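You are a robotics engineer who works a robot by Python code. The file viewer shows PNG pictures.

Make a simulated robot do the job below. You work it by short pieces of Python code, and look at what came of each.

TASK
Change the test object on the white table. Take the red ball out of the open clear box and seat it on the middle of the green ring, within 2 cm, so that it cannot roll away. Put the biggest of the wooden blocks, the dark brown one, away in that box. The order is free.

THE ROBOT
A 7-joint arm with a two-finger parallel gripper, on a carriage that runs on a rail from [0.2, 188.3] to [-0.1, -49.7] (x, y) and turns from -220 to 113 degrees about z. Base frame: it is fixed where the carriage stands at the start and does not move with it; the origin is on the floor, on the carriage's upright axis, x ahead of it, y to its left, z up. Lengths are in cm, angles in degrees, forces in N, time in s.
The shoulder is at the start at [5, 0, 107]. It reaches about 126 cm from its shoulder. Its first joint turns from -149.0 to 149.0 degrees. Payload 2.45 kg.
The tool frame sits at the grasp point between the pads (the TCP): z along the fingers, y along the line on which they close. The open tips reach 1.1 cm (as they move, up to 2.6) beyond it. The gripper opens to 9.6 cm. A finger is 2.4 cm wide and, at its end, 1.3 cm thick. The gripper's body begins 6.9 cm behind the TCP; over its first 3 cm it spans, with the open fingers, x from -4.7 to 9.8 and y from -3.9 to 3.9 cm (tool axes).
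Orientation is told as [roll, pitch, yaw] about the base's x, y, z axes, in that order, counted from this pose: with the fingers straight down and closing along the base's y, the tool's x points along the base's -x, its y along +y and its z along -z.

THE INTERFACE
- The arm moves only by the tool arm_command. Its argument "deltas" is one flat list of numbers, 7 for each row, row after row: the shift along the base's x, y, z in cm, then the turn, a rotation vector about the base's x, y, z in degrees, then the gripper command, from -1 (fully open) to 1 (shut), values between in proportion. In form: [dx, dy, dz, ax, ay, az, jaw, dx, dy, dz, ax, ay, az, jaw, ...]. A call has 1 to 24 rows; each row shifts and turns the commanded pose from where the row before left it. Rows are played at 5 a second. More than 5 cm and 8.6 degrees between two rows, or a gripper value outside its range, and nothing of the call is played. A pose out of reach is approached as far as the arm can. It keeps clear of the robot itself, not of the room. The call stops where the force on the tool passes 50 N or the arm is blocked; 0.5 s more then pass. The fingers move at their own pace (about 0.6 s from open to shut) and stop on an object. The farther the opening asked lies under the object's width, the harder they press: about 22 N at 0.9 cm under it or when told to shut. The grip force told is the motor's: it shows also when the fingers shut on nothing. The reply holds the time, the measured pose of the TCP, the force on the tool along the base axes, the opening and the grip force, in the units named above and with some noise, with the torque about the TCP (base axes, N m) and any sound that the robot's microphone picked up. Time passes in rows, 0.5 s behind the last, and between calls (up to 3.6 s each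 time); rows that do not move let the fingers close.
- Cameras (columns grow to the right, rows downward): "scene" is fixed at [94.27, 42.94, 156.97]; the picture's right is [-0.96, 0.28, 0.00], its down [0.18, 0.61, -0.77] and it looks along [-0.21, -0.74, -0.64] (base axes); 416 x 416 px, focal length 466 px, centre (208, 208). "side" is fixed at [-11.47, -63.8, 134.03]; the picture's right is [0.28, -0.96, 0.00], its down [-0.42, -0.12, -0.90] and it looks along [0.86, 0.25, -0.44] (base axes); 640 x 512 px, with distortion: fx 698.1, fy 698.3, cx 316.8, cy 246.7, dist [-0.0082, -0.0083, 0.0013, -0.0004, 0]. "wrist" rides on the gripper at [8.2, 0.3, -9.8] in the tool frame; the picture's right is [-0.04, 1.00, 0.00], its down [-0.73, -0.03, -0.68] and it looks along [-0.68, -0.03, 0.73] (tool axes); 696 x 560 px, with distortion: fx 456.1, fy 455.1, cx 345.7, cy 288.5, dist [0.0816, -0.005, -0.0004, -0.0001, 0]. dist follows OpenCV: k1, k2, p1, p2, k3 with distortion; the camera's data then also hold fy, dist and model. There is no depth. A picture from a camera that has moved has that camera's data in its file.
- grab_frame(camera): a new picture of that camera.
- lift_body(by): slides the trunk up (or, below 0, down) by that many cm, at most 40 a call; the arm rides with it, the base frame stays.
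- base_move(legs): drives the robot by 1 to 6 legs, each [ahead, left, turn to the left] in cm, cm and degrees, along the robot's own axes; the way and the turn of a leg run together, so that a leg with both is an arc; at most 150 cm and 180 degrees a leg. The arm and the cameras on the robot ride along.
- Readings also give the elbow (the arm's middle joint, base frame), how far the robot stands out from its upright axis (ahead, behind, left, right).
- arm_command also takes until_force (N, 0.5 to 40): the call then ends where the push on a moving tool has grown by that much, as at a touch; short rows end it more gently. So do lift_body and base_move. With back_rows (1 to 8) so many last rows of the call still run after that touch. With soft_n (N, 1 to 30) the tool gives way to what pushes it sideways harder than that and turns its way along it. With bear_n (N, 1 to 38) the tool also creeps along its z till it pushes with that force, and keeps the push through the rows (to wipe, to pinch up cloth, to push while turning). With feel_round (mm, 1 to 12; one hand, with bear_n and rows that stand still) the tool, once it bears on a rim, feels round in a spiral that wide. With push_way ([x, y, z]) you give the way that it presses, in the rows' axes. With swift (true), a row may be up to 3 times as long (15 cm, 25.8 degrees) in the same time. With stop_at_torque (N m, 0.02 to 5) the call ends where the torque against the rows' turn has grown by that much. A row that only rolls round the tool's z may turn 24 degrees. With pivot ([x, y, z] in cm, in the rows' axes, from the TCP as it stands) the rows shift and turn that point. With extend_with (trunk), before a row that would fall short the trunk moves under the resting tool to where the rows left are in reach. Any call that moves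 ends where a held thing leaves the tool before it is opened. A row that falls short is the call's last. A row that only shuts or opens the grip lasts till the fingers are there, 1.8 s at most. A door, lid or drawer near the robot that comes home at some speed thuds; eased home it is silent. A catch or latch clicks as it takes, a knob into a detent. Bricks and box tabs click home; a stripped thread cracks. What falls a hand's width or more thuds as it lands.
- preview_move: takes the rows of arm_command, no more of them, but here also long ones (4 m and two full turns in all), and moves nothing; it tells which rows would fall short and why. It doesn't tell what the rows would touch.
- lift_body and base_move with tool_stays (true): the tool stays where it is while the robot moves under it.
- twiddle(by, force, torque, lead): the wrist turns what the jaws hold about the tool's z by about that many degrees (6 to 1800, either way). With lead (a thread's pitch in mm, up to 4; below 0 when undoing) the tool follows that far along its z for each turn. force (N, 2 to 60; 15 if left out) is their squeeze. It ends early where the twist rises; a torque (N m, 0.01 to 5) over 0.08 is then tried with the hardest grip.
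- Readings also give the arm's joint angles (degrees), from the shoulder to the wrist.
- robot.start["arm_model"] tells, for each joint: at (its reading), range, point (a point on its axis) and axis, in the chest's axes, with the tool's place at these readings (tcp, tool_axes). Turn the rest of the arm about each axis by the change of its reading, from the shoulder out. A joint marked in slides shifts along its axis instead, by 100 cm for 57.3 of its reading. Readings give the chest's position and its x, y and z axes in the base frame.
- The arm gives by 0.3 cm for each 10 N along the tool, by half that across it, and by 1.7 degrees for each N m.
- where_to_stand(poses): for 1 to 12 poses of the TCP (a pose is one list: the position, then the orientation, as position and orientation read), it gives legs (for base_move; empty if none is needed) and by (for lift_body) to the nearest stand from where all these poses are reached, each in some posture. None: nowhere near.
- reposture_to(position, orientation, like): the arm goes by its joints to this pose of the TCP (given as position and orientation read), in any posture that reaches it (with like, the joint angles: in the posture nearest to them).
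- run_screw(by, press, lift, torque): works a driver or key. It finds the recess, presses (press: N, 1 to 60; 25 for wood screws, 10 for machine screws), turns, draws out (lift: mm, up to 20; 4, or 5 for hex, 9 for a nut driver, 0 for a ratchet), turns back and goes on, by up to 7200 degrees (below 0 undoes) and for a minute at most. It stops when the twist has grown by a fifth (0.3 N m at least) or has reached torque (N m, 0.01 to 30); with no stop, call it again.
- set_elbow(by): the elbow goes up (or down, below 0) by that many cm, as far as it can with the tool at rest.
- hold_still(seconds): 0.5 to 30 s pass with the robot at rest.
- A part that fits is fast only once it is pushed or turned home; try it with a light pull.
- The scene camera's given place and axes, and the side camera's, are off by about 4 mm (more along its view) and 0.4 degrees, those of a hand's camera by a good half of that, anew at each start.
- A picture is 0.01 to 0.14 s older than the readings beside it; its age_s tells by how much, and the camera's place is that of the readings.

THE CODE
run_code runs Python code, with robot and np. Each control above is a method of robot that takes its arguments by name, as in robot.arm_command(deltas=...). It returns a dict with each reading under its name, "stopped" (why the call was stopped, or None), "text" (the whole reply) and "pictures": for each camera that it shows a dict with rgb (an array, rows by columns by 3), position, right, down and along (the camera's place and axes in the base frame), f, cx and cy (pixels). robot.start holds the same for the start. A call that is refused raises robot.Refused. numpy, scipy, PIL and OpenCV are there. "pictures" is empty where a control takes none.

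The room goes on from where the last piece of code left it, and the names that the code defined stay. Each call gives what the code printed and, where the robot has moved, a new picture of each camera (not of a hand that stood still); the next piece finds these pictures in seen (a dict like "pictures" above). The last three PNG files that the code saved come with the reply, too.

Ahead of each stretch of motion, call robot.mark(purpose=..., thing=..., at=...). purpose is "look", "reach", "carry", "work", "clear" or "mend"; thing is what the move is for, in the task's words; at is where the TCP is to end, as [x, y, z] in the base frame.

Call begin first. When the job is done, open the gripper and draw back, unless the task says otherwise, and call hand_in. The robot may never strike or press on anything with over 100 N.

Request:
begin()

```text
The code runs in /workdir/runs/start0.
clock: 0.0
position: [44.03, -62.01, 115.24]
orientation: [0.0, 0.0, 0.0]
wrist_force: [-0.1, -0.2, -0.5]
torque: [0.02, -0.01, 0.0]
finger_gap: 9.62
grasp_force: 0.0
joint angles: [57.8, 112.1, 9.5, 9.5, 0.0, -112.1, -57.8]
elbow: [39.14, -54.47, 132.95]
trunk travel left (down, up): [-57.5, 13.5]
robot x, y, heading: [-0.23, 0.15, -0.0]
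stands out: [49.2, 26.7, 209.3, 70.7]
chest position: [-0.1, -0.0, 107.05]
chest axes: [[1.0, 0.0, 0.0], [0.0, 1.0, 0.0], [0.0, 0.0, 1.0]]
at 0 s; pictures: scene, wrist, side
```

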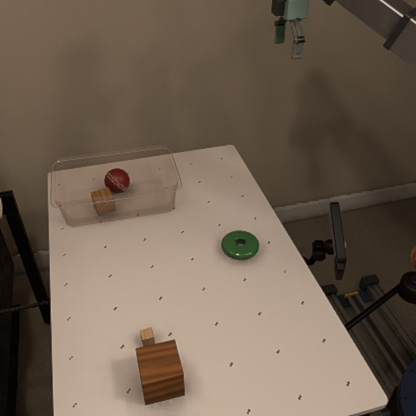

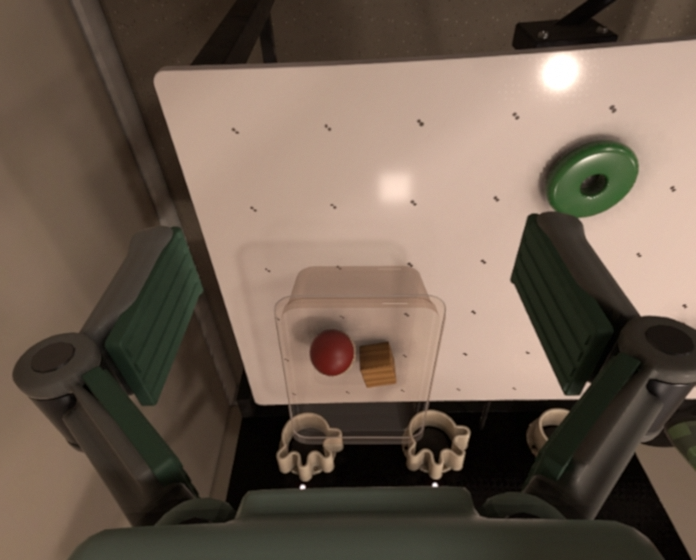

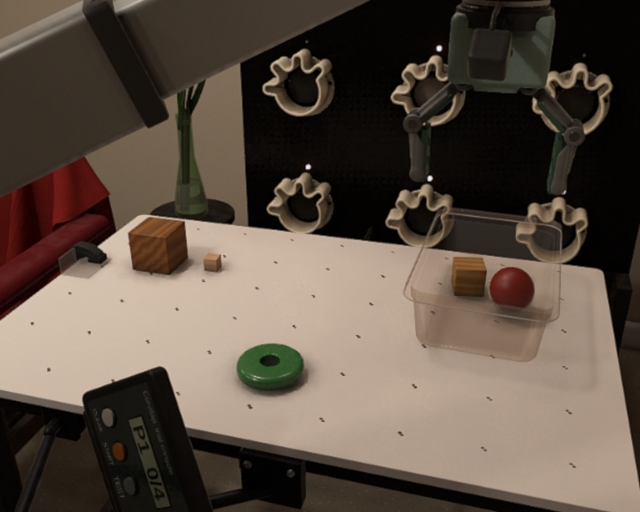

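```python
import cv2
from PIL import Image
S=robot.start
print(S.keys())
for k,v in S.items():
    if k not in('pictures','text'): print(k,v)
for c,p in S['pictures'].items():
    print(c,{k:v for k,v in p.items() if k!='rgb'},p['rgb'].shape)
P0=S['pictures']
def up(p,name,box=None,s=3):
    im=Image.fromarray(p['rgb'].astype(np.uint8))
    if box: im=im.crop(box)
    im=im.resize((int(im.width*s),int(im.height*s)),Image.BICUBIC); im.save(name)
up(P0['scene'],'a.png',None,3)
up(P0['side'],'b.png',None,2)
up(P0['wrist'],'c.png',None,2)
```

```text
dict_keys(['stopped', 'text', 'clock', 'position', 'orientation', 'wrist_force', 'torque', 'finger_gap', 'grasp_force', 'joint angles', 'elbow', 'trunk travel left (down, up)', 'robot x, y, heading', 'stands out', 'chest position', 'chest axes', 'pictures', 'arm_model'])
stopped None
clock 0.0
position [44.03, -62.01, 115.24]
orientation [0.0, 0.0, 0.0]
wrist_force [-0.1, -0.2, -0.5]
torque [0.02, -0.01, 0.0]
finger_gap 9.62
grasp_force 0.0
joint angles [57.8, 112.1, 9.5, 9.5, 0.0, -112.1, -57.8]
elbow [39.14, -54.47, 132.95]
trunk travel left (down, up) [-57.5, 13.5]
robot x, y, heading [-0.23, 0.15, -0.0]
stands out [49.2, 26.7, 209.3, 70.7]
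chest position [-0.1, -0.0, 107.05]
chest axes [[1.0, 0.0, 0.0], [0.0, 1.0, 0.0], [0.0, 0.0, 1.0]]
arm_model {'at': [57.77, 112.12, 9.49, 9.49, -0.01, -112.13, -57.77], 'range': [[-147.0, 147.0], [38.0, 138.0], [0.0, 17.0], [0.0, 17.0], [-164.0, 164.0], [-115.0, 115.0], [-172.0, 172.0]], 'point': [[5.0, 0.0, -13.0], [5.0, 0.0, 0.0], [29.98, -39.63, 19.05], [39.15, -54.18, 26.04], [39.15, -54.18, 26.04], [44.09, -62.02, 29.81], [44.09, -62.02, 23.31]], 'axis': [[0.0, 0.0, -1.0], [-0.846, -0.5333, 0.0], [0.494, -0.7837, 0.3766], [0.494, -0.7837, 0.3766], [0.494, -0.7837, 0.3766], [-0.846, -0.5332, 0.0001], [-0.0001, 0.0, -1.0]], 'slides': [False, False, True, True, False, False, False], 'tcp': [44.09, -62.02, 8.15], 'tool_axes': [[-1.0, 0.0, 0.0001], [0.0, 1.0, 0.0], [-0.0001, 0.0, -1.0]]}
scene {'position': array([ 94.27,  42.94, 156.97]), 'right': array([-0.9614,  0.2751,  0.    ]), 'down': array([ 0.1758,  0.6142, -0.7694]), 'along': array([-0.2117, -0.7397, -0.6388]), 'f': 465.9, 'cx': 208.0, 'cy': 208.0, 'age_s': 0.115} (416, 416, 3)
wrist {'position': array([ 35.9 , -61.53, 124.92]), 'right': array([4.040e-02, 9.992e-01, 4.000e-04]), 'down': array([ 0.7334, -0.0299,  0.6791]), 'along': array([ 0.6786, -0.0271, -0.734 ]), 'f': 456.1, 'cx': 345.7, 'cy': 288.5, 'fy': 455.1, 'dist': array([ 0.0816, -0.005 , -0.0004, -0.0001,  0.    ]), 'model': 'radial', 'age_s': 0.118} (560, 696, 3)
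side {'position': array([-11.47, -63.8 , 134.03]), 'right': array([ 0.2782, -0.9605,  0.    ]), 'down': array([-0.4184, -0.1212, -0.9002]), 'along': array([ 0.8646,  0.2504, -0.4356]), 'f': 698.1, 'cx': 316.8, 'cy': 246.7, 'fy': 698.3, 'dist': array([-0.0082, -0.0083,  0.0013, -0.0004,  0.    ]), 'model': 'radial', 'age_s': 0.109} (512, 640, 3)
at 0 s; pictures: a.png, b.png, c.png
```

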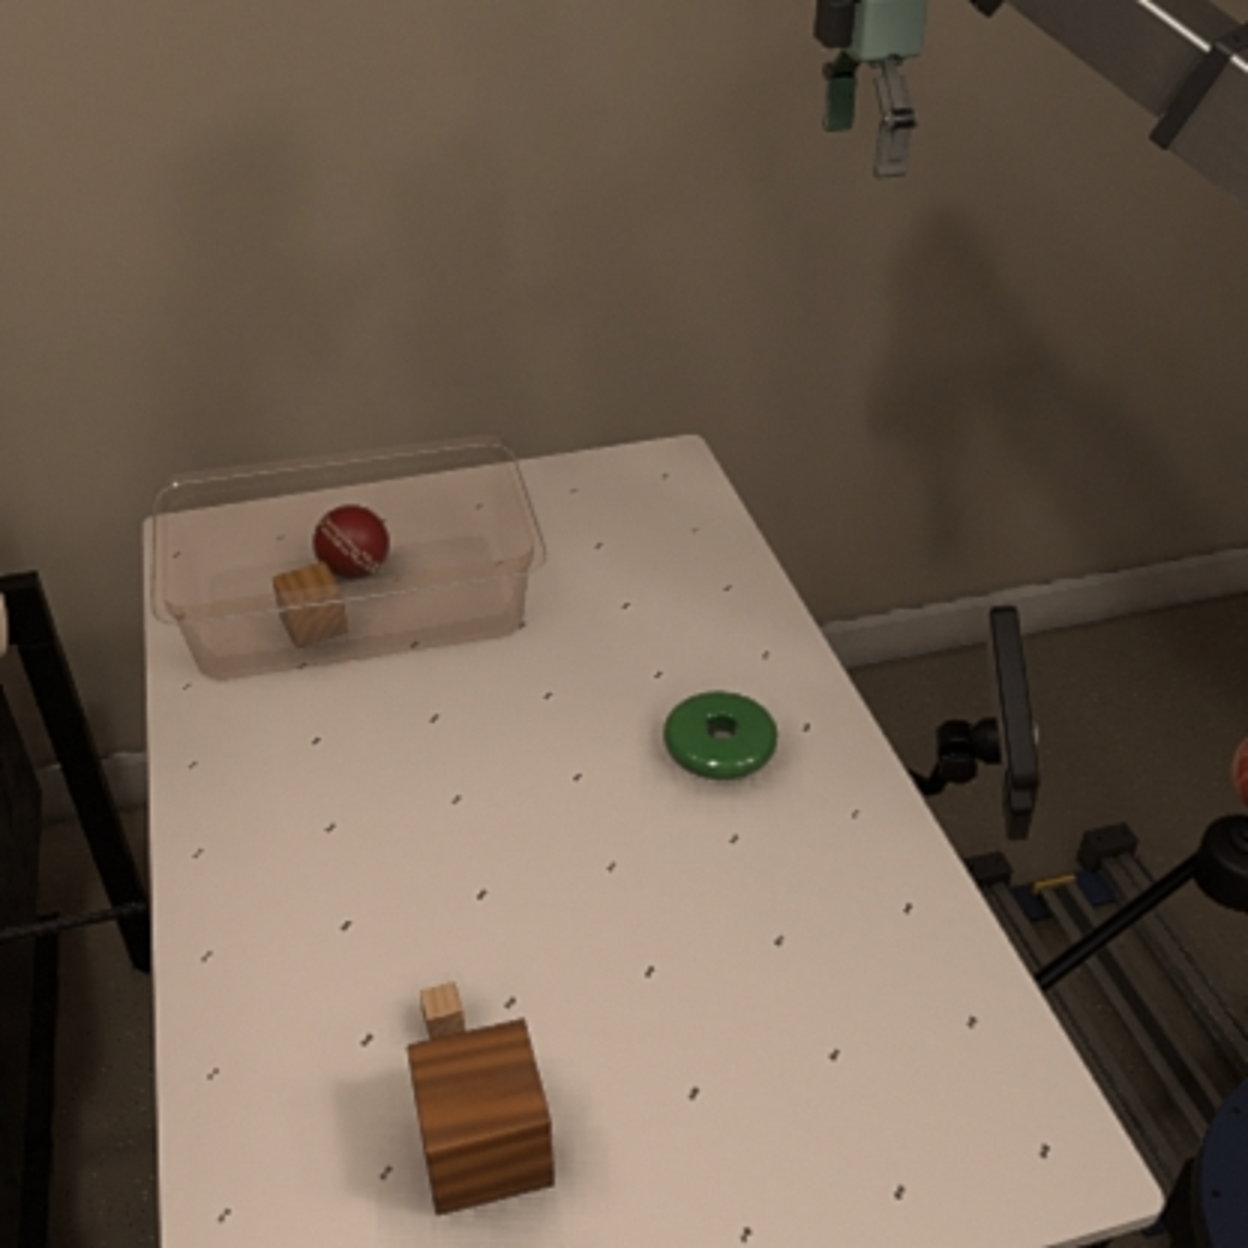

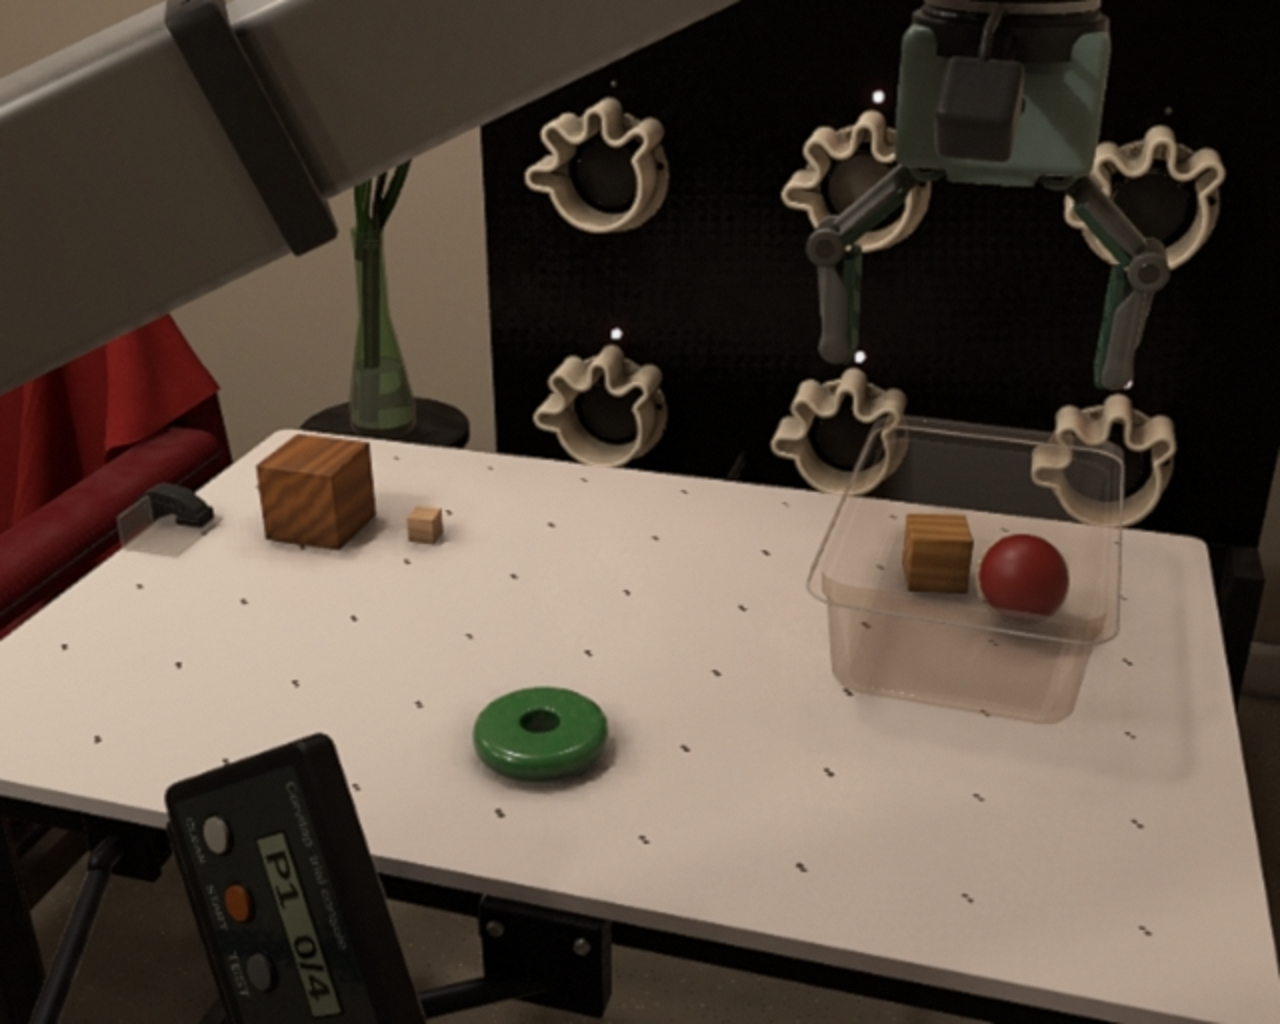

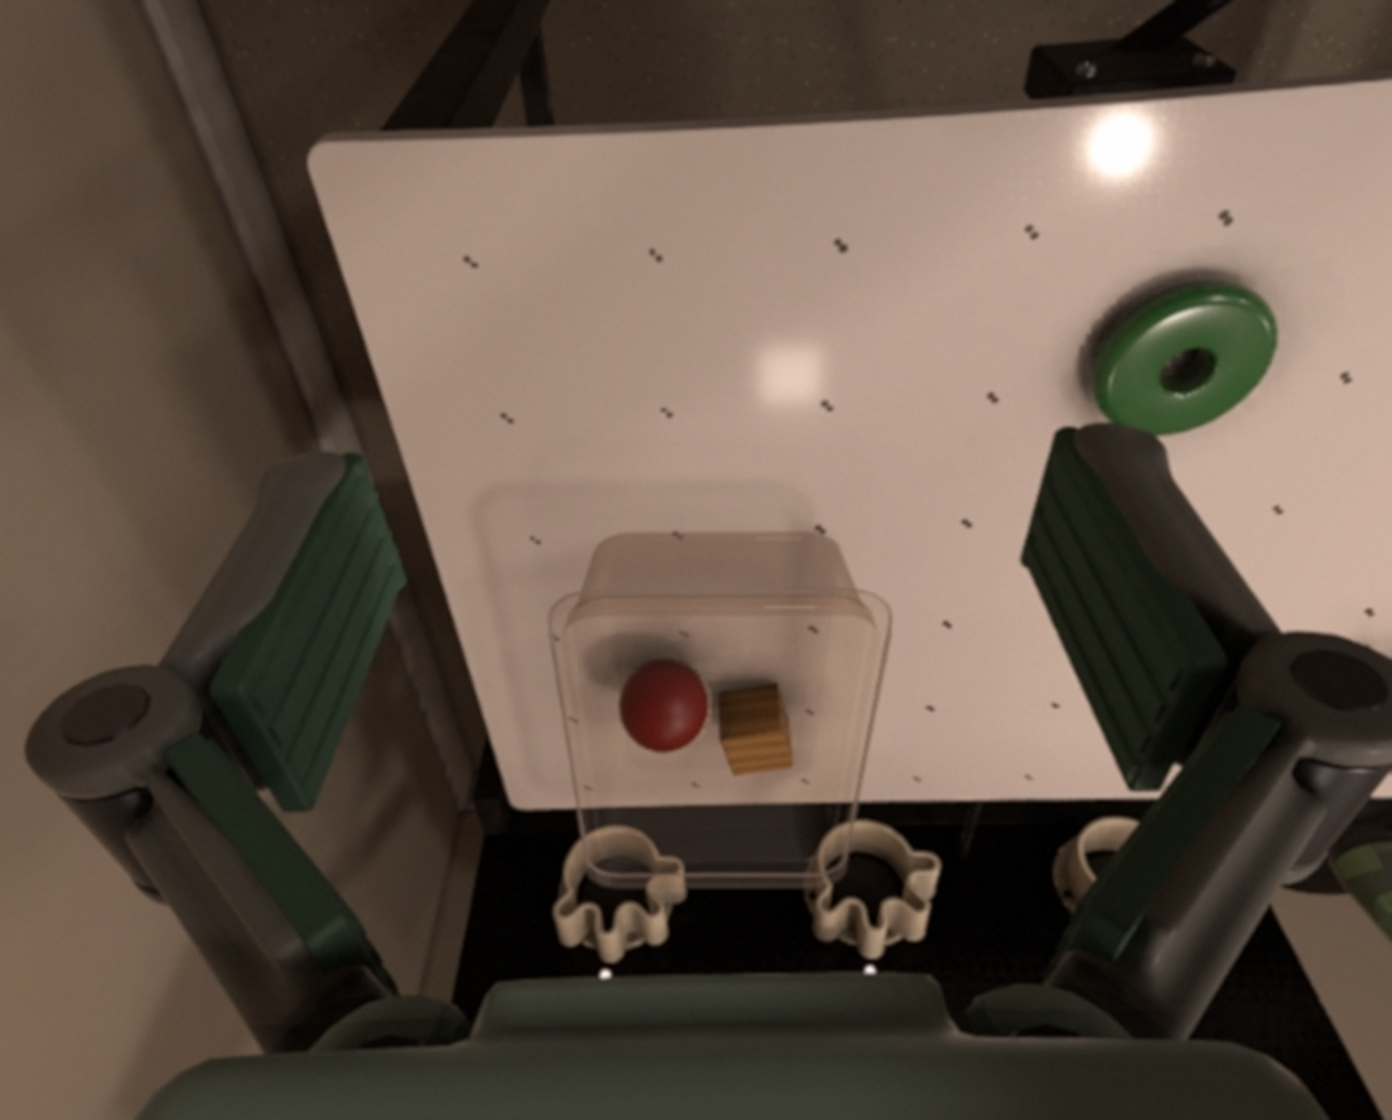

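```python
from scipy.optimize import least_squares
from scipy.spatial.transform import Rotation as Rot
def K(p): return np.array([[p['f'],0,p['cx']],[0,p.get('fy',p['f']),p['cy']],[0,0,1.]])
def Rm(p):
    M=np.array([p['right'],p['down'],p['along']],float)
    U,_,V=np.linalg.svd(M); return U@V
def D(p): return np.array(p.get('dist',np.zeros(5)),float)
def ray(p,uv):
    x=cv2.undistortPoints(np.array([[uv]],float),K(p),D(p))[0,0]
    d=Rm(p).T@np.array([x[0],x[1],1]); return np.array(p['position'],float),d/np.linalg.norm(d)
def proj(p,X):
    X=np.atleast_2d(np.array(X,float)); c=(X-p['position'])@Rm(p).T
    return cv2.projectPoints(c,np.zeros(3),np.zeros(3),K(p),D(p))[0][:,0]
def onz(p,uv,z):
    o,d=ray(p,uv); return o+d*(z-o[2])/d[2]
def tri(obs):
    A=np.zeros((3,3));b=np.zeros(3);rs=[ray(p,uv) for p,uv in obs]
    for o,d in rs:
        M=np.eye(3)-np.outer(d,d);A+=M;b+=M@o
    X=np.linalg.solve(A,b)
    return X.round(2),[round(float(np.linalg.norm(np.cross(X-o,d))),2) for o,d in rs]
def avg(cam,n=6):
    fs=[robot.grab_frame(camera=cam) for i in range(n)]
    ps=[f['pictures'][cam] for f in fs]
    q=dict(ps[-1]); q['rgb']=np.mean([p['rgb'].astype(float) for p in ps],0)
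    return q
A0={c:avg(c) for c in P0}
sc,sd,wr=A0['scene'],A0['side'],A0['wrist']
f3=lambda u,v:((u+.5)/3-.5,(v+.5)/3-.5); f2=lambda u,v:((u+.5)/2-.5,(v+.5)/2-.5)
print('ball',tri([(sc,f3(351,541)),(sd,f2(1024,577)),(wr,f2(664,705))]))
print('ring hole',tri([(sc,f3(721,726)),(sd,f2(539,720)),(wr,f2(1188,370))]))
print('corner',tri([(sc,f3(698,435)),(wr,f2(312,147))]))
print('corner2',tri([(sc,f3(145,521)),(sd,f2(1205,540)),(wr,f2(513,807))]))
up(sc,'a.png',(35,130,200,240),8)
up(sd,'b.png',(390,190,580,370),6)
up(wr,'c.png',(260,250,460,460),6)
```

```text
ball (array([ 90.18, -66.08,  79.81]), [0.6, 0.52, 0.54])
ring hole (array([ 64.22, -34.62,  77.63]), [0.34, 0.39, 0.39])
corner (array([ 50.91, -80.92,  75.51]), [0.44, 0.44])
corner2 (array([109.52, -81.61,  75.55]), [0.84, 0.65, 0.67])
at 0 s; pictures: a.png, b.png, c.png
```

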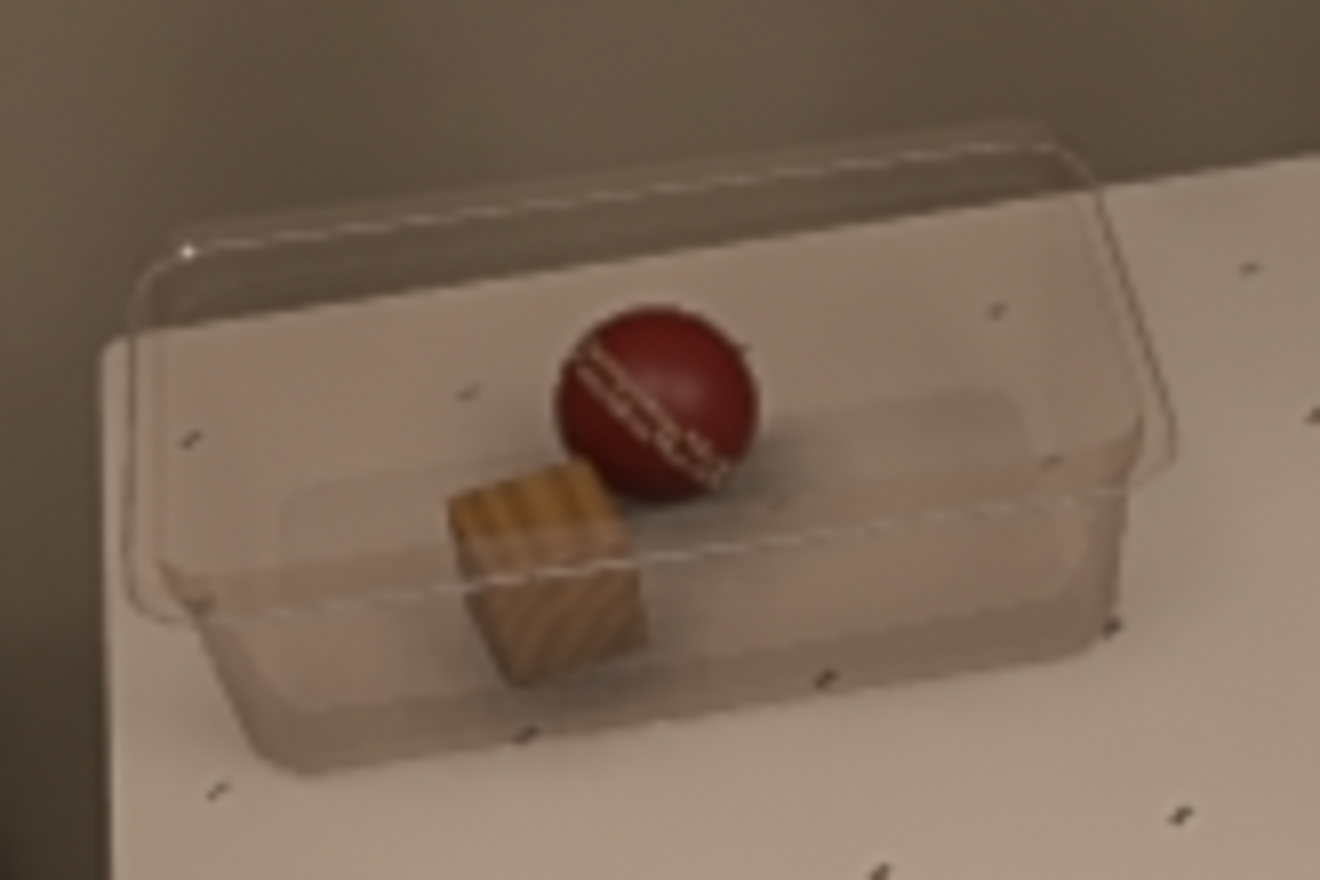

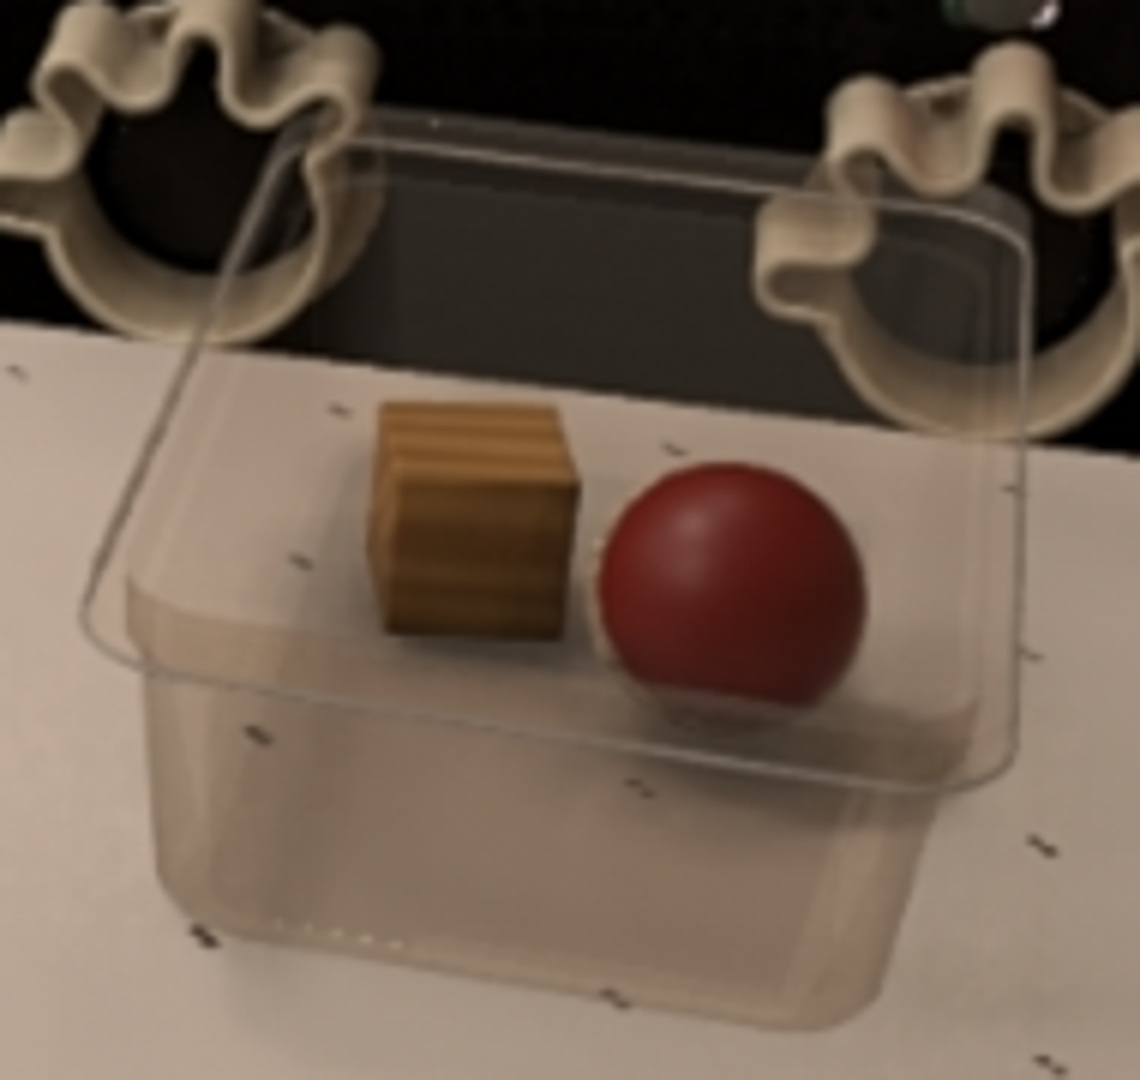

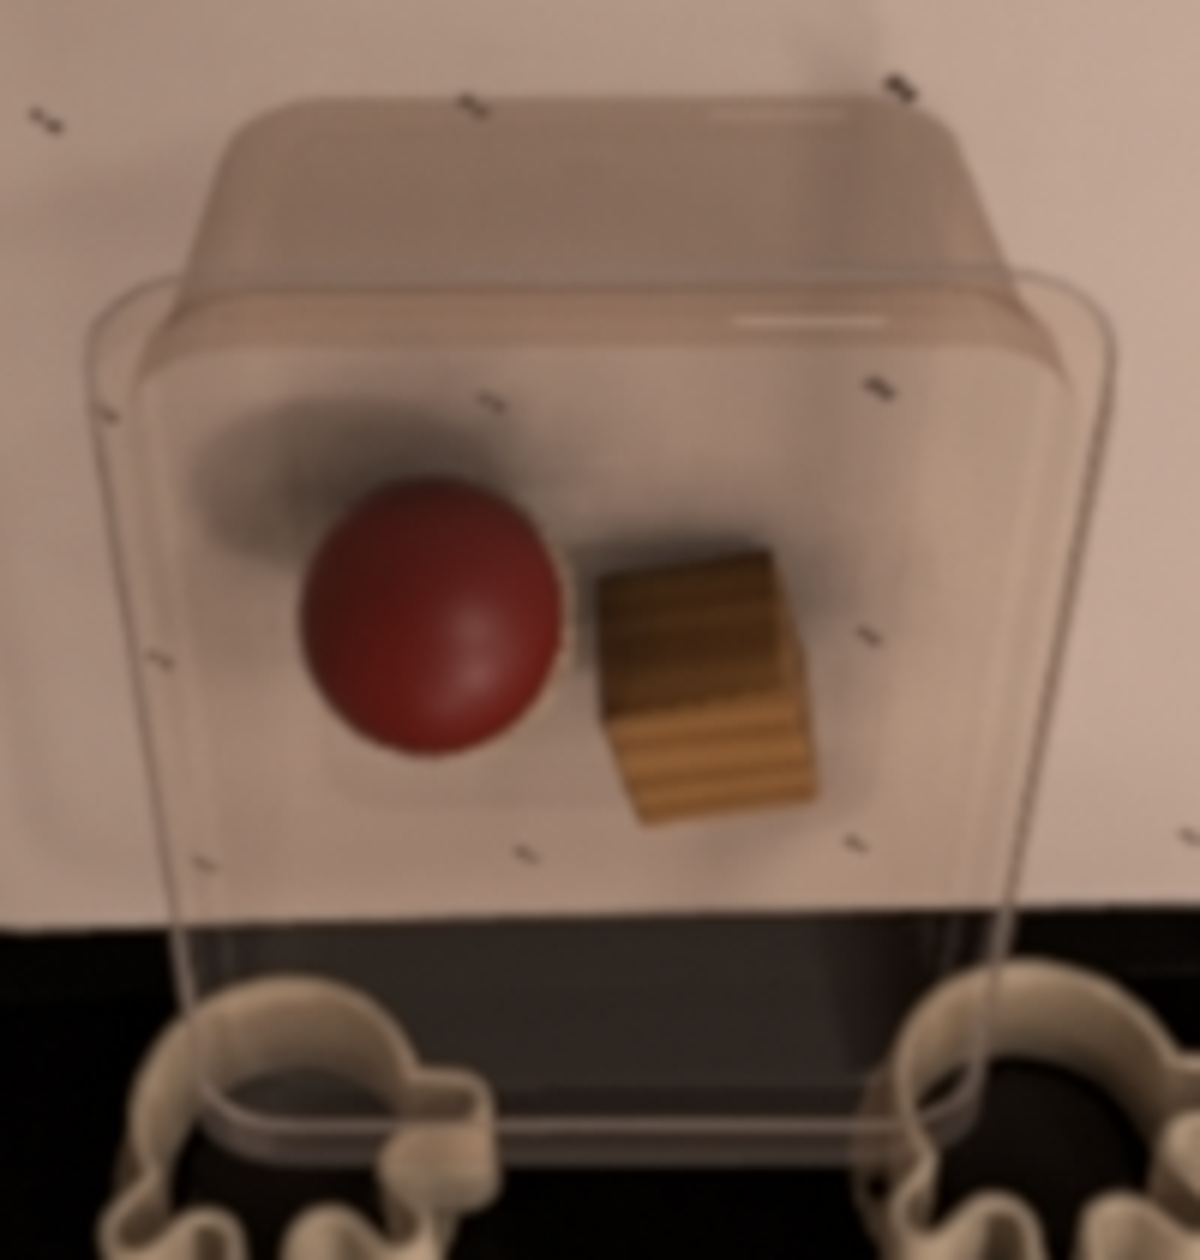

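```python
from scipy import ndimage as ndi
def dots(p,zt=75.4,thr=0.07):
    g=p['rgb'].astype(np.float32).mean(2)
    bg=cv2.medianBlur(g.astype(np.uint8),15).astype(np.float32)
    d=(bg-g)/(bg+1)
    m=(d>thr)&(bg>85)
    m2=ndi.binary_dilation(m,iterations=1)
    L,n=ndi.label(m2); out=[]
    for i in range(1,n+1):
        ys,xs=np.nonzero(L==i)
        if len(ys)<10 or len(ys)>260 or np.ptp(xs)>22 or np.ptp(ys)>22: continue
        w=np.clip(d[ys,xs],0,None)
        if w.max()<0.12: continue
        uv=(np.sum(w*xs)/w.sum(),np.sum(w*ys)/w.sum())
        o,dd=ray(p,uv)
        if dd[2]>-0.1: continue
        X=onz(p,uv,zt)
        if 52<X[0]<109 and -80<X[1]<20: out.append((uv,X))
    return out
DD={c:dots(A0[c]) for c in A0}
for c in DD:
    print(c,len(DD[c])); print(np.array(sorted([tuple(X[:2].round(1)) for uv,X in DD[c]],key=lambda t:(round((t[0]-56)/9.5),t[1]))).tolist())
```

```text
scene 58
[[56.5, -74.0], [56.5, -63.9], [56.5, -54.1], [56.4, -44.1], [56.3, -34.4], [56.3, -24.2], [56.2, -14.5], [56.2, -4.4], [56.1, 5.5], [58.5, 11.1], [56.8, 11.6], [66.4, -73.9], [66.4, -64.0], [66.4, -54.2], [66.3, -44.2], [66.3, -24.4], [66.4, -14.4], [66.2, -4.6], [66.1, 5.5], [76.4, -73.8], [76.4, -63.9], [76.3, -44.2], [76.3, -34.1], [76.1, -24.3], [76.1, -14.4], [76.1, -4.4], [76.0, 5.4], [87.0, -74.5], [86.5, -65.0], [84.7, -54.9], [86.2, -44.1], [86.1, -34.4], [86.1, -24.4], [86.1, -14.5], [85.8, -12.4], [85.6, -5.0], [86.6, -1.2], [91.9, -75.0], [96.3, -73.9], [96.9, -64.9], [96.2, -54.0], [96.1, -44.1], [96.1, -34.1], [96.1, -24.3], [90.8, -15.4], [96.0, -14.3], [93.2, -12.6], [96.2, -4.4], [93.3, -1.3], [106.2, -73.9], [106.1, -54.0], [106.1, -44.1], [106.1, -34.3], [106.0, -24.3], [106.1, -14.5], [106.0, -4.4], [108.4, -74.4], [108.5, -65.2]]
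wrist 48
[[57.3, -74.7], [57.3, -64.4], [57.2, -54.2], [57.0, -44.1], [56.9, -34.2], [67.4, -74.5], [67.4, -64.4], [67.3, -54.3], [67.2, -44.2], [64.2, -39.7], [63.4, -39.5], [70.0, -39.4], [62.7, -39.3], [67.1, -38.7], [61.7, -33.3], [66.8, -28.7], [65.6, -28.6], [67.0, -23.9], [77.6, -74.3], [78.3, -69.8], [77.5, -64.2], [77.4, -54.2], [77.3, -44.1], [71.8, -32.6], [77.1, -23.8], [84.7, -72.3], [87.7, -64.2], [87.6, -54.2], [85.4, -50.6], [87.4, -43.9], [80.9, -39.5], [87.2, -13.7], [93.9, -57.0], [97.7, -54.0], [97.6, -43.9], [97.5, -33.6], [89.6, -15.1], [90.9, -12.2], [108.1, -74.2], [108.0, -64.2], [101.5, -61.4], [99.4, -55.9], [101.7, -55.9], [107.8, -54.0], [107.8, -43.7], [107.7, -33.7], [106.7, -4.1], [108.9, -24.6]]
side 61
[[56.8, -75.2], [56.8, -65.0], [56.7, -54.8], [56.5, -44.7], [60.1, -38.5], [56.4, -35.0], [59.1, -34.6], [56.3, -24.7], [60.6, -20.2], [56.3, -14.8], [52.5, -12.9], [56.1, -4.6], [66.9, -75.1], [66.8, -65.0], [66.7, -55.0], [66.7, -44.9], [66.4, -24.7], [66.4, -14.7], [66.2, -4.8], [66.0, 5.3], [66.0, 11.0], [77.0, -74.9], [76.9, -64.8], [76.8, -54.8], [76.6, -44.8], [76.6, -34.5], [76.3, -24.7], [76.3, -14.6], [76.2, -4.6], [76.0, 5.3], [86.9, -75.0], [87.0, -69.7], [87.2, -66.6], [87.4, -64.9], [86.8, -54.8], [86.7, -44.6], [86.5, -34.8], [86.5, -24.6], [86.3, -14.7], [86.6, -8.6], [86.3, -4.6], [87.1, -0.9], [81.9, 5.3], [88.8, 6.2], [90.5, -72.4], [94.0, -57.4], [98.4, -56.5], [96.9, -54.7], [96.7, -44.6], [96.7, -34.4], [96.5, -24.5], [91.0, -9.7], [96.1, 5.4], [107.0, -54.6], [106.8, -44.5], [106.8, -34.6], [106.6, -24.4], [106.7, -14.5], [106.3, -4.4], [106.8, -0.9], [100.4, 11.3]]
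at 0 s; pictures: none, as the robot has not moved
```

```python
def adj(p,v):
    q=dict(p); R=Rot.from_rotvec(np.radians(v[3:])).as_matrix()
    M=Rm(p)@R.T
    q['right'],q['down'],q['along']=M; q['position']=np.array(p['position'])+v[:3]; return q
obs=[]
for c in DD:
    for uv,X in DD[c]:
        i=round((X[0]-56.6)/10.05); j=round((X[1]+74.5)/10.0)
        e=X[:2]-np.array([56.6+i*10.05,-74.5+j*10])
        if np.linalg.norm(e)<1.4: obs.append((c,i,j,np.array(uv)))
cams=['scene','side','wrist']
def grid(g,i,j):
    a=np.radians(g[3]); return np.array([g[0]+g[4]*(i*np.cos(a)-j*np.sin(a)),g[1]+g[4]*(i*np.sin(a)+j*np.cos(a)),g[2]])
def res(x):
    g=x[:5]; r=[]
    for k,c in enumerate(cams):
        v=x[5+6*k:11+6*k]; q=adj(A0[c],v)
        o=[t for t in obs if t[0]==c]
        r+=list(((proj(q,[grid(g,t[1],t[2]) for t in o])-np.array([t[3] for t in o]))/0.4).ravel())
    for k,c in enumerate(cams):
        v=x[5+6*k:11+6*k]; s=0.6 if c=='wrist' else 1
        r+=list(v[:3]/(0.35*s))+list(v[3:]/(0.3*s))
    return np.array(r)
x0=np.r_[56.6,-74.5,75.4,0,10,np.zeros(18)]
sol=least_squares(res,x0,loss='soft_l1',f_scale=2)
print(sol.x[:5].round(3)); print(sol.x[5:].reshape(3,6).round(2)); print(np.median(abs(sol.fun[:-18]))*.4)
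G=sol.x[:5]; CV={c:sol.x[5+6*k:11+6*k] for k,c in enumerate(cams)}
sc,sd,wr=[adj(A0[c],CV[c]) for c in cams]
cs=lambda u,v:(35+(u+.5)/8-.5,130+(v+.5)/8-.5)
cd=lambda u,v:(390+(u+.5)/6-.5,190+(v+.5)/6-.5)
cw=lambda u,v:(260+(u+.5)/6-.5,250+(v+.5)/6-.5)
B,e=tri([(sc,cs(657,404)),(sd,cd(732,594)),(wr,cw(433,616))]);print('ball',B,e)
for p,a,b in[(sc,cs(555,404),cs(759,404)),(sd,cd(598,594),cd(866,594)),(wr,cw(300,616),cw(566,616))]:
    print('dia',np.arccos(ray(p,a)[1]@ray(p,b)[1])*np.linalg.norm(B-p['position']))
print('ring hole',tri([(sc,f3(721,726)),(sd,f2(539,720)),(wr,f2(1188,370))]))
print('med top corners')
print(tri([(sd,cd(381,404)),(wr,cw(818,797)),(sc,cs(468,545))]))
print(tri([(sd,cd(556,406)),(wr,cw(643,826)),(sc,cs(447,497))]))
print(tri([(sd,cd(579,484)),(wr,cw(603,718)),(sc,cs(585,457))]))
print(tri([(sd,cd(398,481)),(wr,cw(785,692))]))
up(sc,'a.png',(120,315,200,415),10)
up(sd,'b.png',(115,205,235,285),10)
```

```text
[ 56.612 -74.235  76.281   0.397   9.937]
[[ 0.09  0.07  0.45 -0.16  0.24  0.16]
 [ 0.77  0.41 -0.07  0.22 -0.05  0.06]
 [-0.26 -0.16 -0.12  0.27  0.01  0.02]]
0.24758915935136727
ball [ 89.94 -65.79  80.31] [0.05, 0.06, 0.02]
dia 7.019701507810693
dia 6.777459341381556
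dia 6.744699590865679
ring hole (array([ 63.94, -34.67,  78.35]), [0.02, 0.03, 0.02])
med top corners
(array([ 96.54, -56.14,  81.82]), [0.44, 0.4, 0.84])
(array([ 97.42, -60.6 ,  81.55]), [0.04, 0.03, 0.03])
(array([ 92.72, -61.56,  81.56]), [0.04, 0.03, 0.01])
(array([ 92.12, -56.86,  81.32]), [0.02, 0.02])
at 0 s; pictures: a.png, b.png
```

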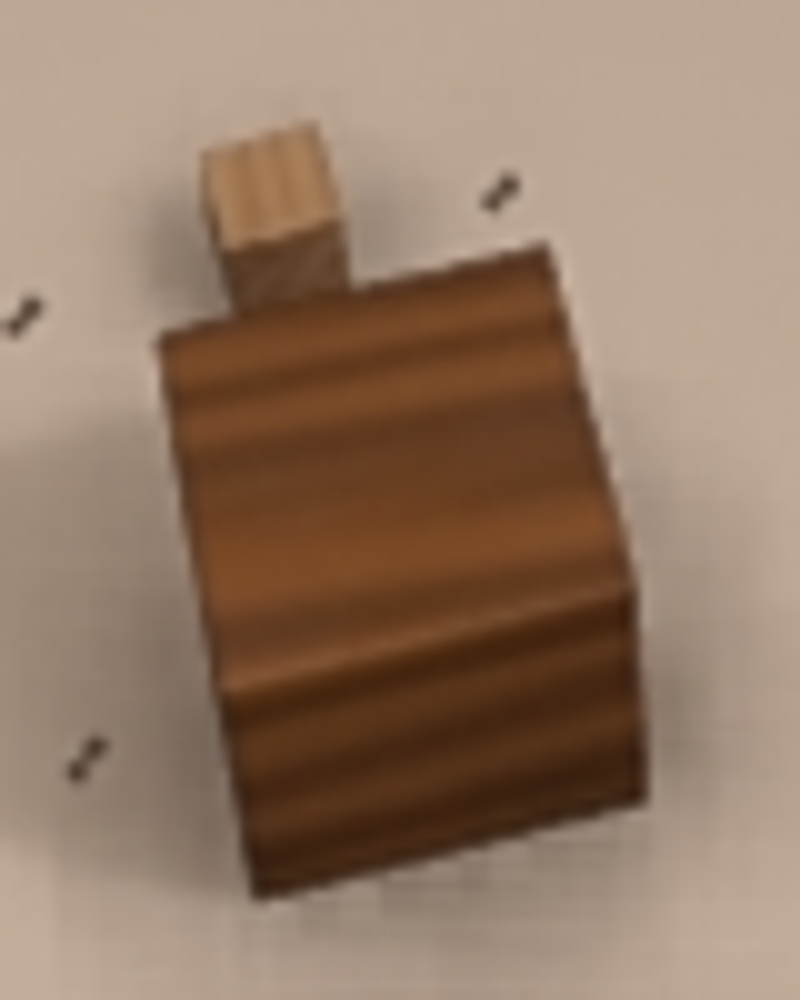

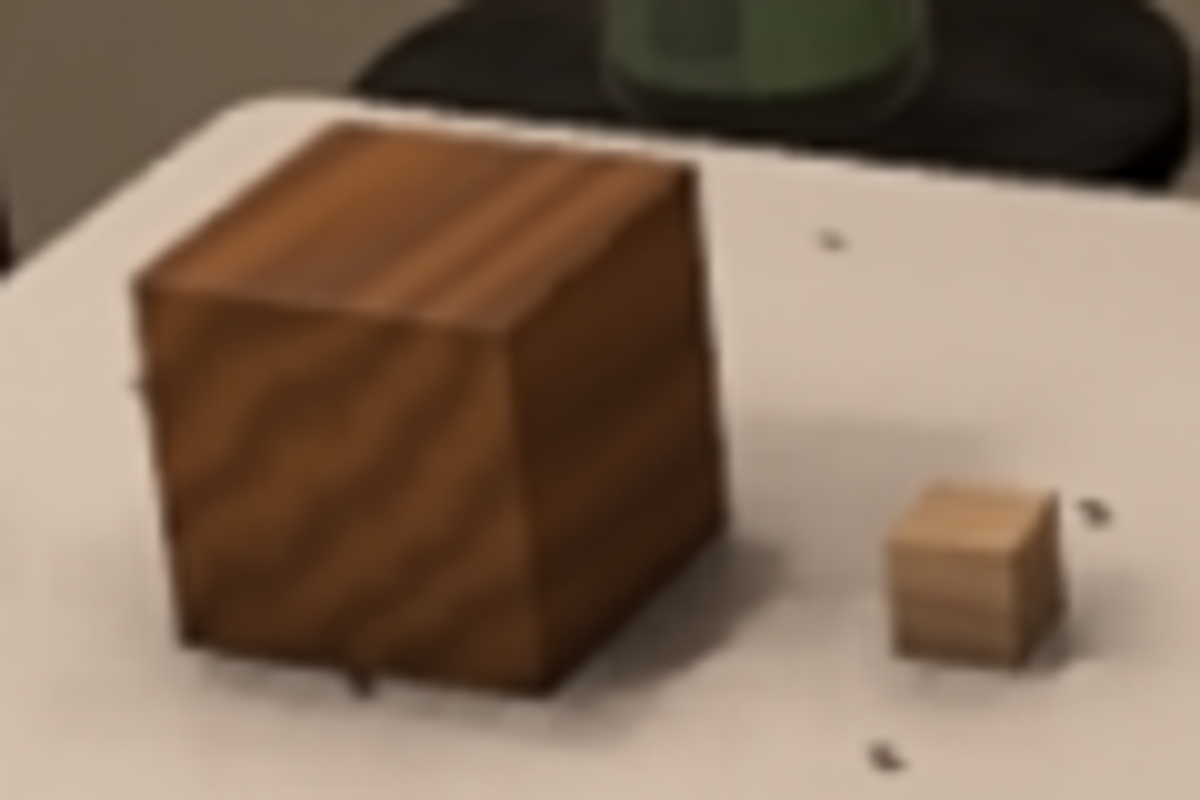

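```python
bs=lambda u,v:(120+(u+.5)/10-.5,315+(v+.5)/10-.5)
bd=lambda u,v:(115+(u+.5)/10-.5,205+(v+.5)/10-.5)
for a,b in[((157,337),(696,165)),((549,243),(508,330)),((636,588),(134,281)),((222,690),(338,121)),((649,802),(181,644))]:
    print(tri([(sc,bs(*a)),(sd,bd(*b))]))
print('small',tri([(sc,bs(200,152)),(sd,bd(1058,490))]),tri([(sc,bs(345,220)),(sd,bd(887,542))]))
# box rim fit (rounded rectangle)
def rr(c,hx,hy,r,yaw,z,n=400):
    pts=[]
    for (sx,sy,a0) in[(1,1,0),(-1,1,90),(-1,-1,180),(1,-1,270)]:
        for a in np.radians(np.linspace(a0,a0+90,12)): pts.append([sx*(hx-r)+r*np.cos(a),sy*(hy-r)+r*np.sin(a)])
    pts=np.array(pts+[pts[0]]); a=np.radians(yaw); R=np.array([[np.cos(a),-np.sin(a)],[np.sin(a),np.cos(a)]])
    pts=pts@R.T+c; return np.c_[pts,np.full(len(pts),z)]
def pdist(poly,q):
    a=poly[:-1];b=poly[1:];t=np.clip(((q-a)*(b-a)).sum(1)/(((b-a)**2).sum(1)+1e-9),0,1)
    return np.min(np.linalg.norm(a+t[:,None]*(b-a)-q,axis=1))
rim={'sc':[cs(*t) for t in[(128,400),(127,550),(1130,270),(1168,400),(600,565),(900,520),(400,595),(600,172),(300,208),(900,130)]],
'sd':[cd(*t) for t in[(150,450),(220,290),(90,590),(400,703),(700,757),(880,786),(1025,400),(1018,650),(600,131),(780,155)]],
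'wr':[cw(*t) for t in[(100,480),(140,730),(178,950),(1100,450),(1050,700),(1005,930),(600,268),(300,270),(900,268),(600,1166),(800,1165)]]}
PP={'sc':sc,'sd':sd,'wr':wr}
def r2(x,pts): 
    X=rr(x[:2],x[2],x[3],3,x[4],x[5]); return [pdist(proj(PP[c],X),np.array(q)) for c in pts for q in pts[c]]
s=least_squares(r2,[90,-62,17,9.5,0,88],args=(rim,),loss='soft_l1');print('rim',s.x.round(2),s.fun.round(1)); RIM=s.x
bot={'sc':[cs(*t) for t in[(420,757),(700,714),(1000,665)]],'sd':[cd(*t) for t in[(300,945),(500,980),(750,1025)]],'wr':[cw(*t) for t in[(400,97),(650,97),(850,97),(450,810),(560,810)]]}
for c in bot:
    for q in bot[c]: print(c,onz(PP[c],q,76.3).round(1))
for t in[(283,510),(400,472),(900,398),(1025,420)]: print('floor',onz(sc,cs(*t),76.5).round(1))
up(sc,'a.png',(210,220,270,270),14)
up(sd,'b.png',(225,330,315,400),12)
up(wr,'c.png',(535,130,650,230),10)
```

```text
(array([93.45, -8.  , 83.59]), [0.0, 0.0])
(array([86.13, -8.03, 83.59]), [0.0, 0.0])
(array([86.22, -0.76, 83.57]), [0.01, 0.01])
(array([93.48, -0.78, 83.6 ]), [0.01, 0.01])
(array([86.22, -0.73, 76.43]), [0.03, 0.03])
small (array([ 91.9 , -15.38,  78.77]), [0.02, 0.02]) (array([ 89.4 , -13.15,  78.61]), [0.05, 0.05])
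rim [ 90.51 -61.89  17.37  10.6   -1.9   85.35] [3.8 4.3 1.5 2.4 1.9 1.7 2.  1.4 1.6 1.9 0.2 0.2 0.4 0.3 0.9 1.1 0.3 0.4
 1.6 1.1 0.1 0.1 0.4 0.  0.1 0.1 0.2 0.3 0.2 1.  1.1]
sc [ 99.7 -53.8  76.3]
sc [ 90.5 -53.4  76.3]
sc [ 80.4 -53.3  76.3]
sd [ 76.6 -56.5  76.3]
sd [ 76.4 -61.4  76.3]
sd [ 76.2 -67.2  76.3]
wr [ 76.1 -65.8  76.3]
wr [ 76.3 -60.   76.3]
wr [ 76.5 -55.4  76.3]
wr [103.9 -66.2  76.3]
wr [104.  -62.9  76.3]
floor [103.3 -68.2  76.5]
floor [ 99.1 -69.4  76.5]
floor [ 81.  -69.1  76.5]
floor [ 76.9 -66.5  76.5]
at 0 s; pictures: a.png, b.png, c.png
```

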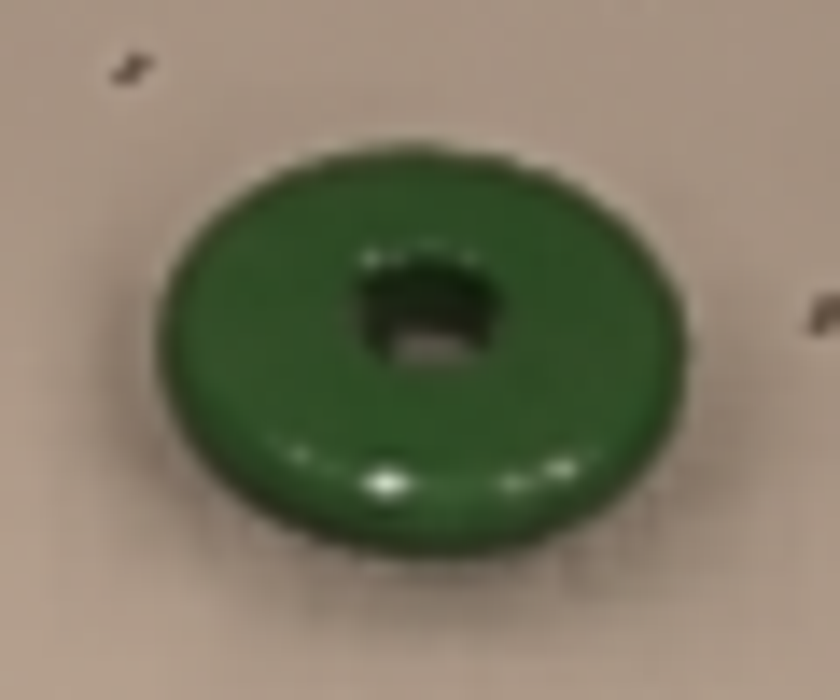

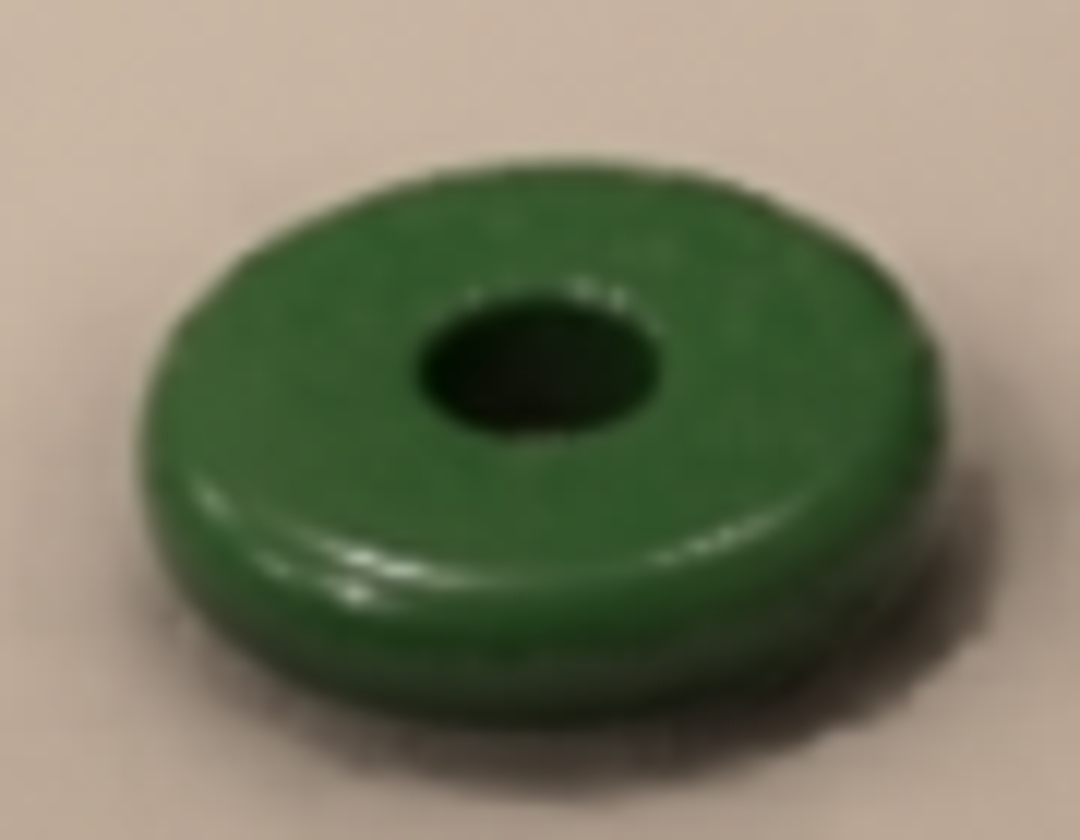

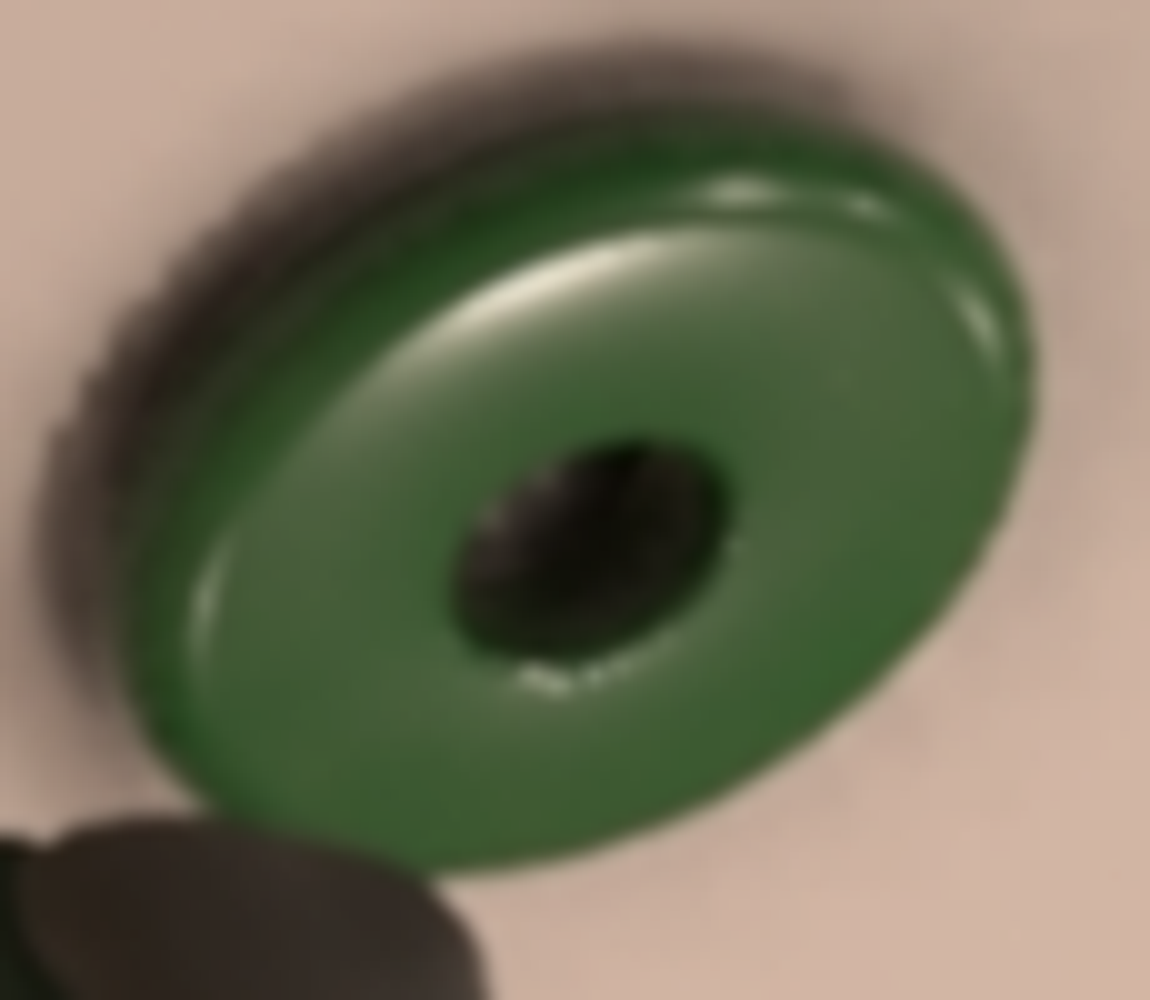

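```python
def r3(x,pts): 
    X=rr(x[:2],x[2],x[3],x[6],x[4],x[5]); return [pdist(proj(PP[c],X),np.array(q)) for c in pts for q in pts[c]]
best=None
for z in(85,87,89,91):
  for hy in(9.5,10.5):
    s=least_squares(r3,[90,-61.3,17,hy,-1,z,3],args=(rim,),loss='soft_l1',bounds=([0,-100,0,0,-20,70,2],[200,0,30,30,20,100,4]))
    if best is None or s.cost<best.cost: best=s
s=best;print('rim',s.x.round(2),s.fun.round(1)); RIM=s.x
def over(p,polys,name,box,s):
    im=Image.fromarray(np.clip(p['rgb']*1.3,0,255).astype(np.uint8)).crop(box); im=np.array(im.resize((im.width*s,im.height*s),Image.BICUBIC))
    for X in polys:
        uv=(proj(p,X)-box[:2]+.5)*s-.5
        cv2.polylines(im,[uv.round().astype(np.int32)],False,(0,255,255),1)
    Image.fromarray(im).save(name)
pl=[rr(RIM[:2],RIM[2],RIM[3],RIM[6],RIM[4],RIM[5]),rr([90.1,-61.4],13.9,7.9,2.5,-1.5,76.3)]
over(sc,pl,'a.png',(35,130,200,240),8);over(sd,pl,'b.png',(390,190,580,370),6);over(wr,pl,'c.png',(260,250,460,460),6)
RG,e=tri([(sc,(210+429/14-.5,220+313/14-.5)),(sd,(225+540/12-.5,330+366/12-.5)),(wr,(535+591/10-.5,130+551/10-.5))]);print(RG,e)
print(onz(sd,(225+418/12-.5,330+372/12-.5),RG[2])-onz(sd,(225+662/12-.5,330+362/12-.5),RG[2]))
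```

```text
rim [ 90.51 -61.89  17.36  10.59  -1.91  85.35   2.  ] [3.7 4.2 1.5 2.4 1.9 1.7 2.  1.4 1.6 1.9 0.2 0.2 0.4 0.2 1.  1.1 0.3 0.4
 1.6 1.1 0.2 0.1 0.4 0.  0.1 0.1 0.2 0.3 0.2 1.  1.1]
[ 63.93 -34.67  78.31] [0.05, 0.06, 0.01]
[-0.95346752  2.62228423  0.        ]
at 0 s; pictures: a.png, b.png, c.png
```

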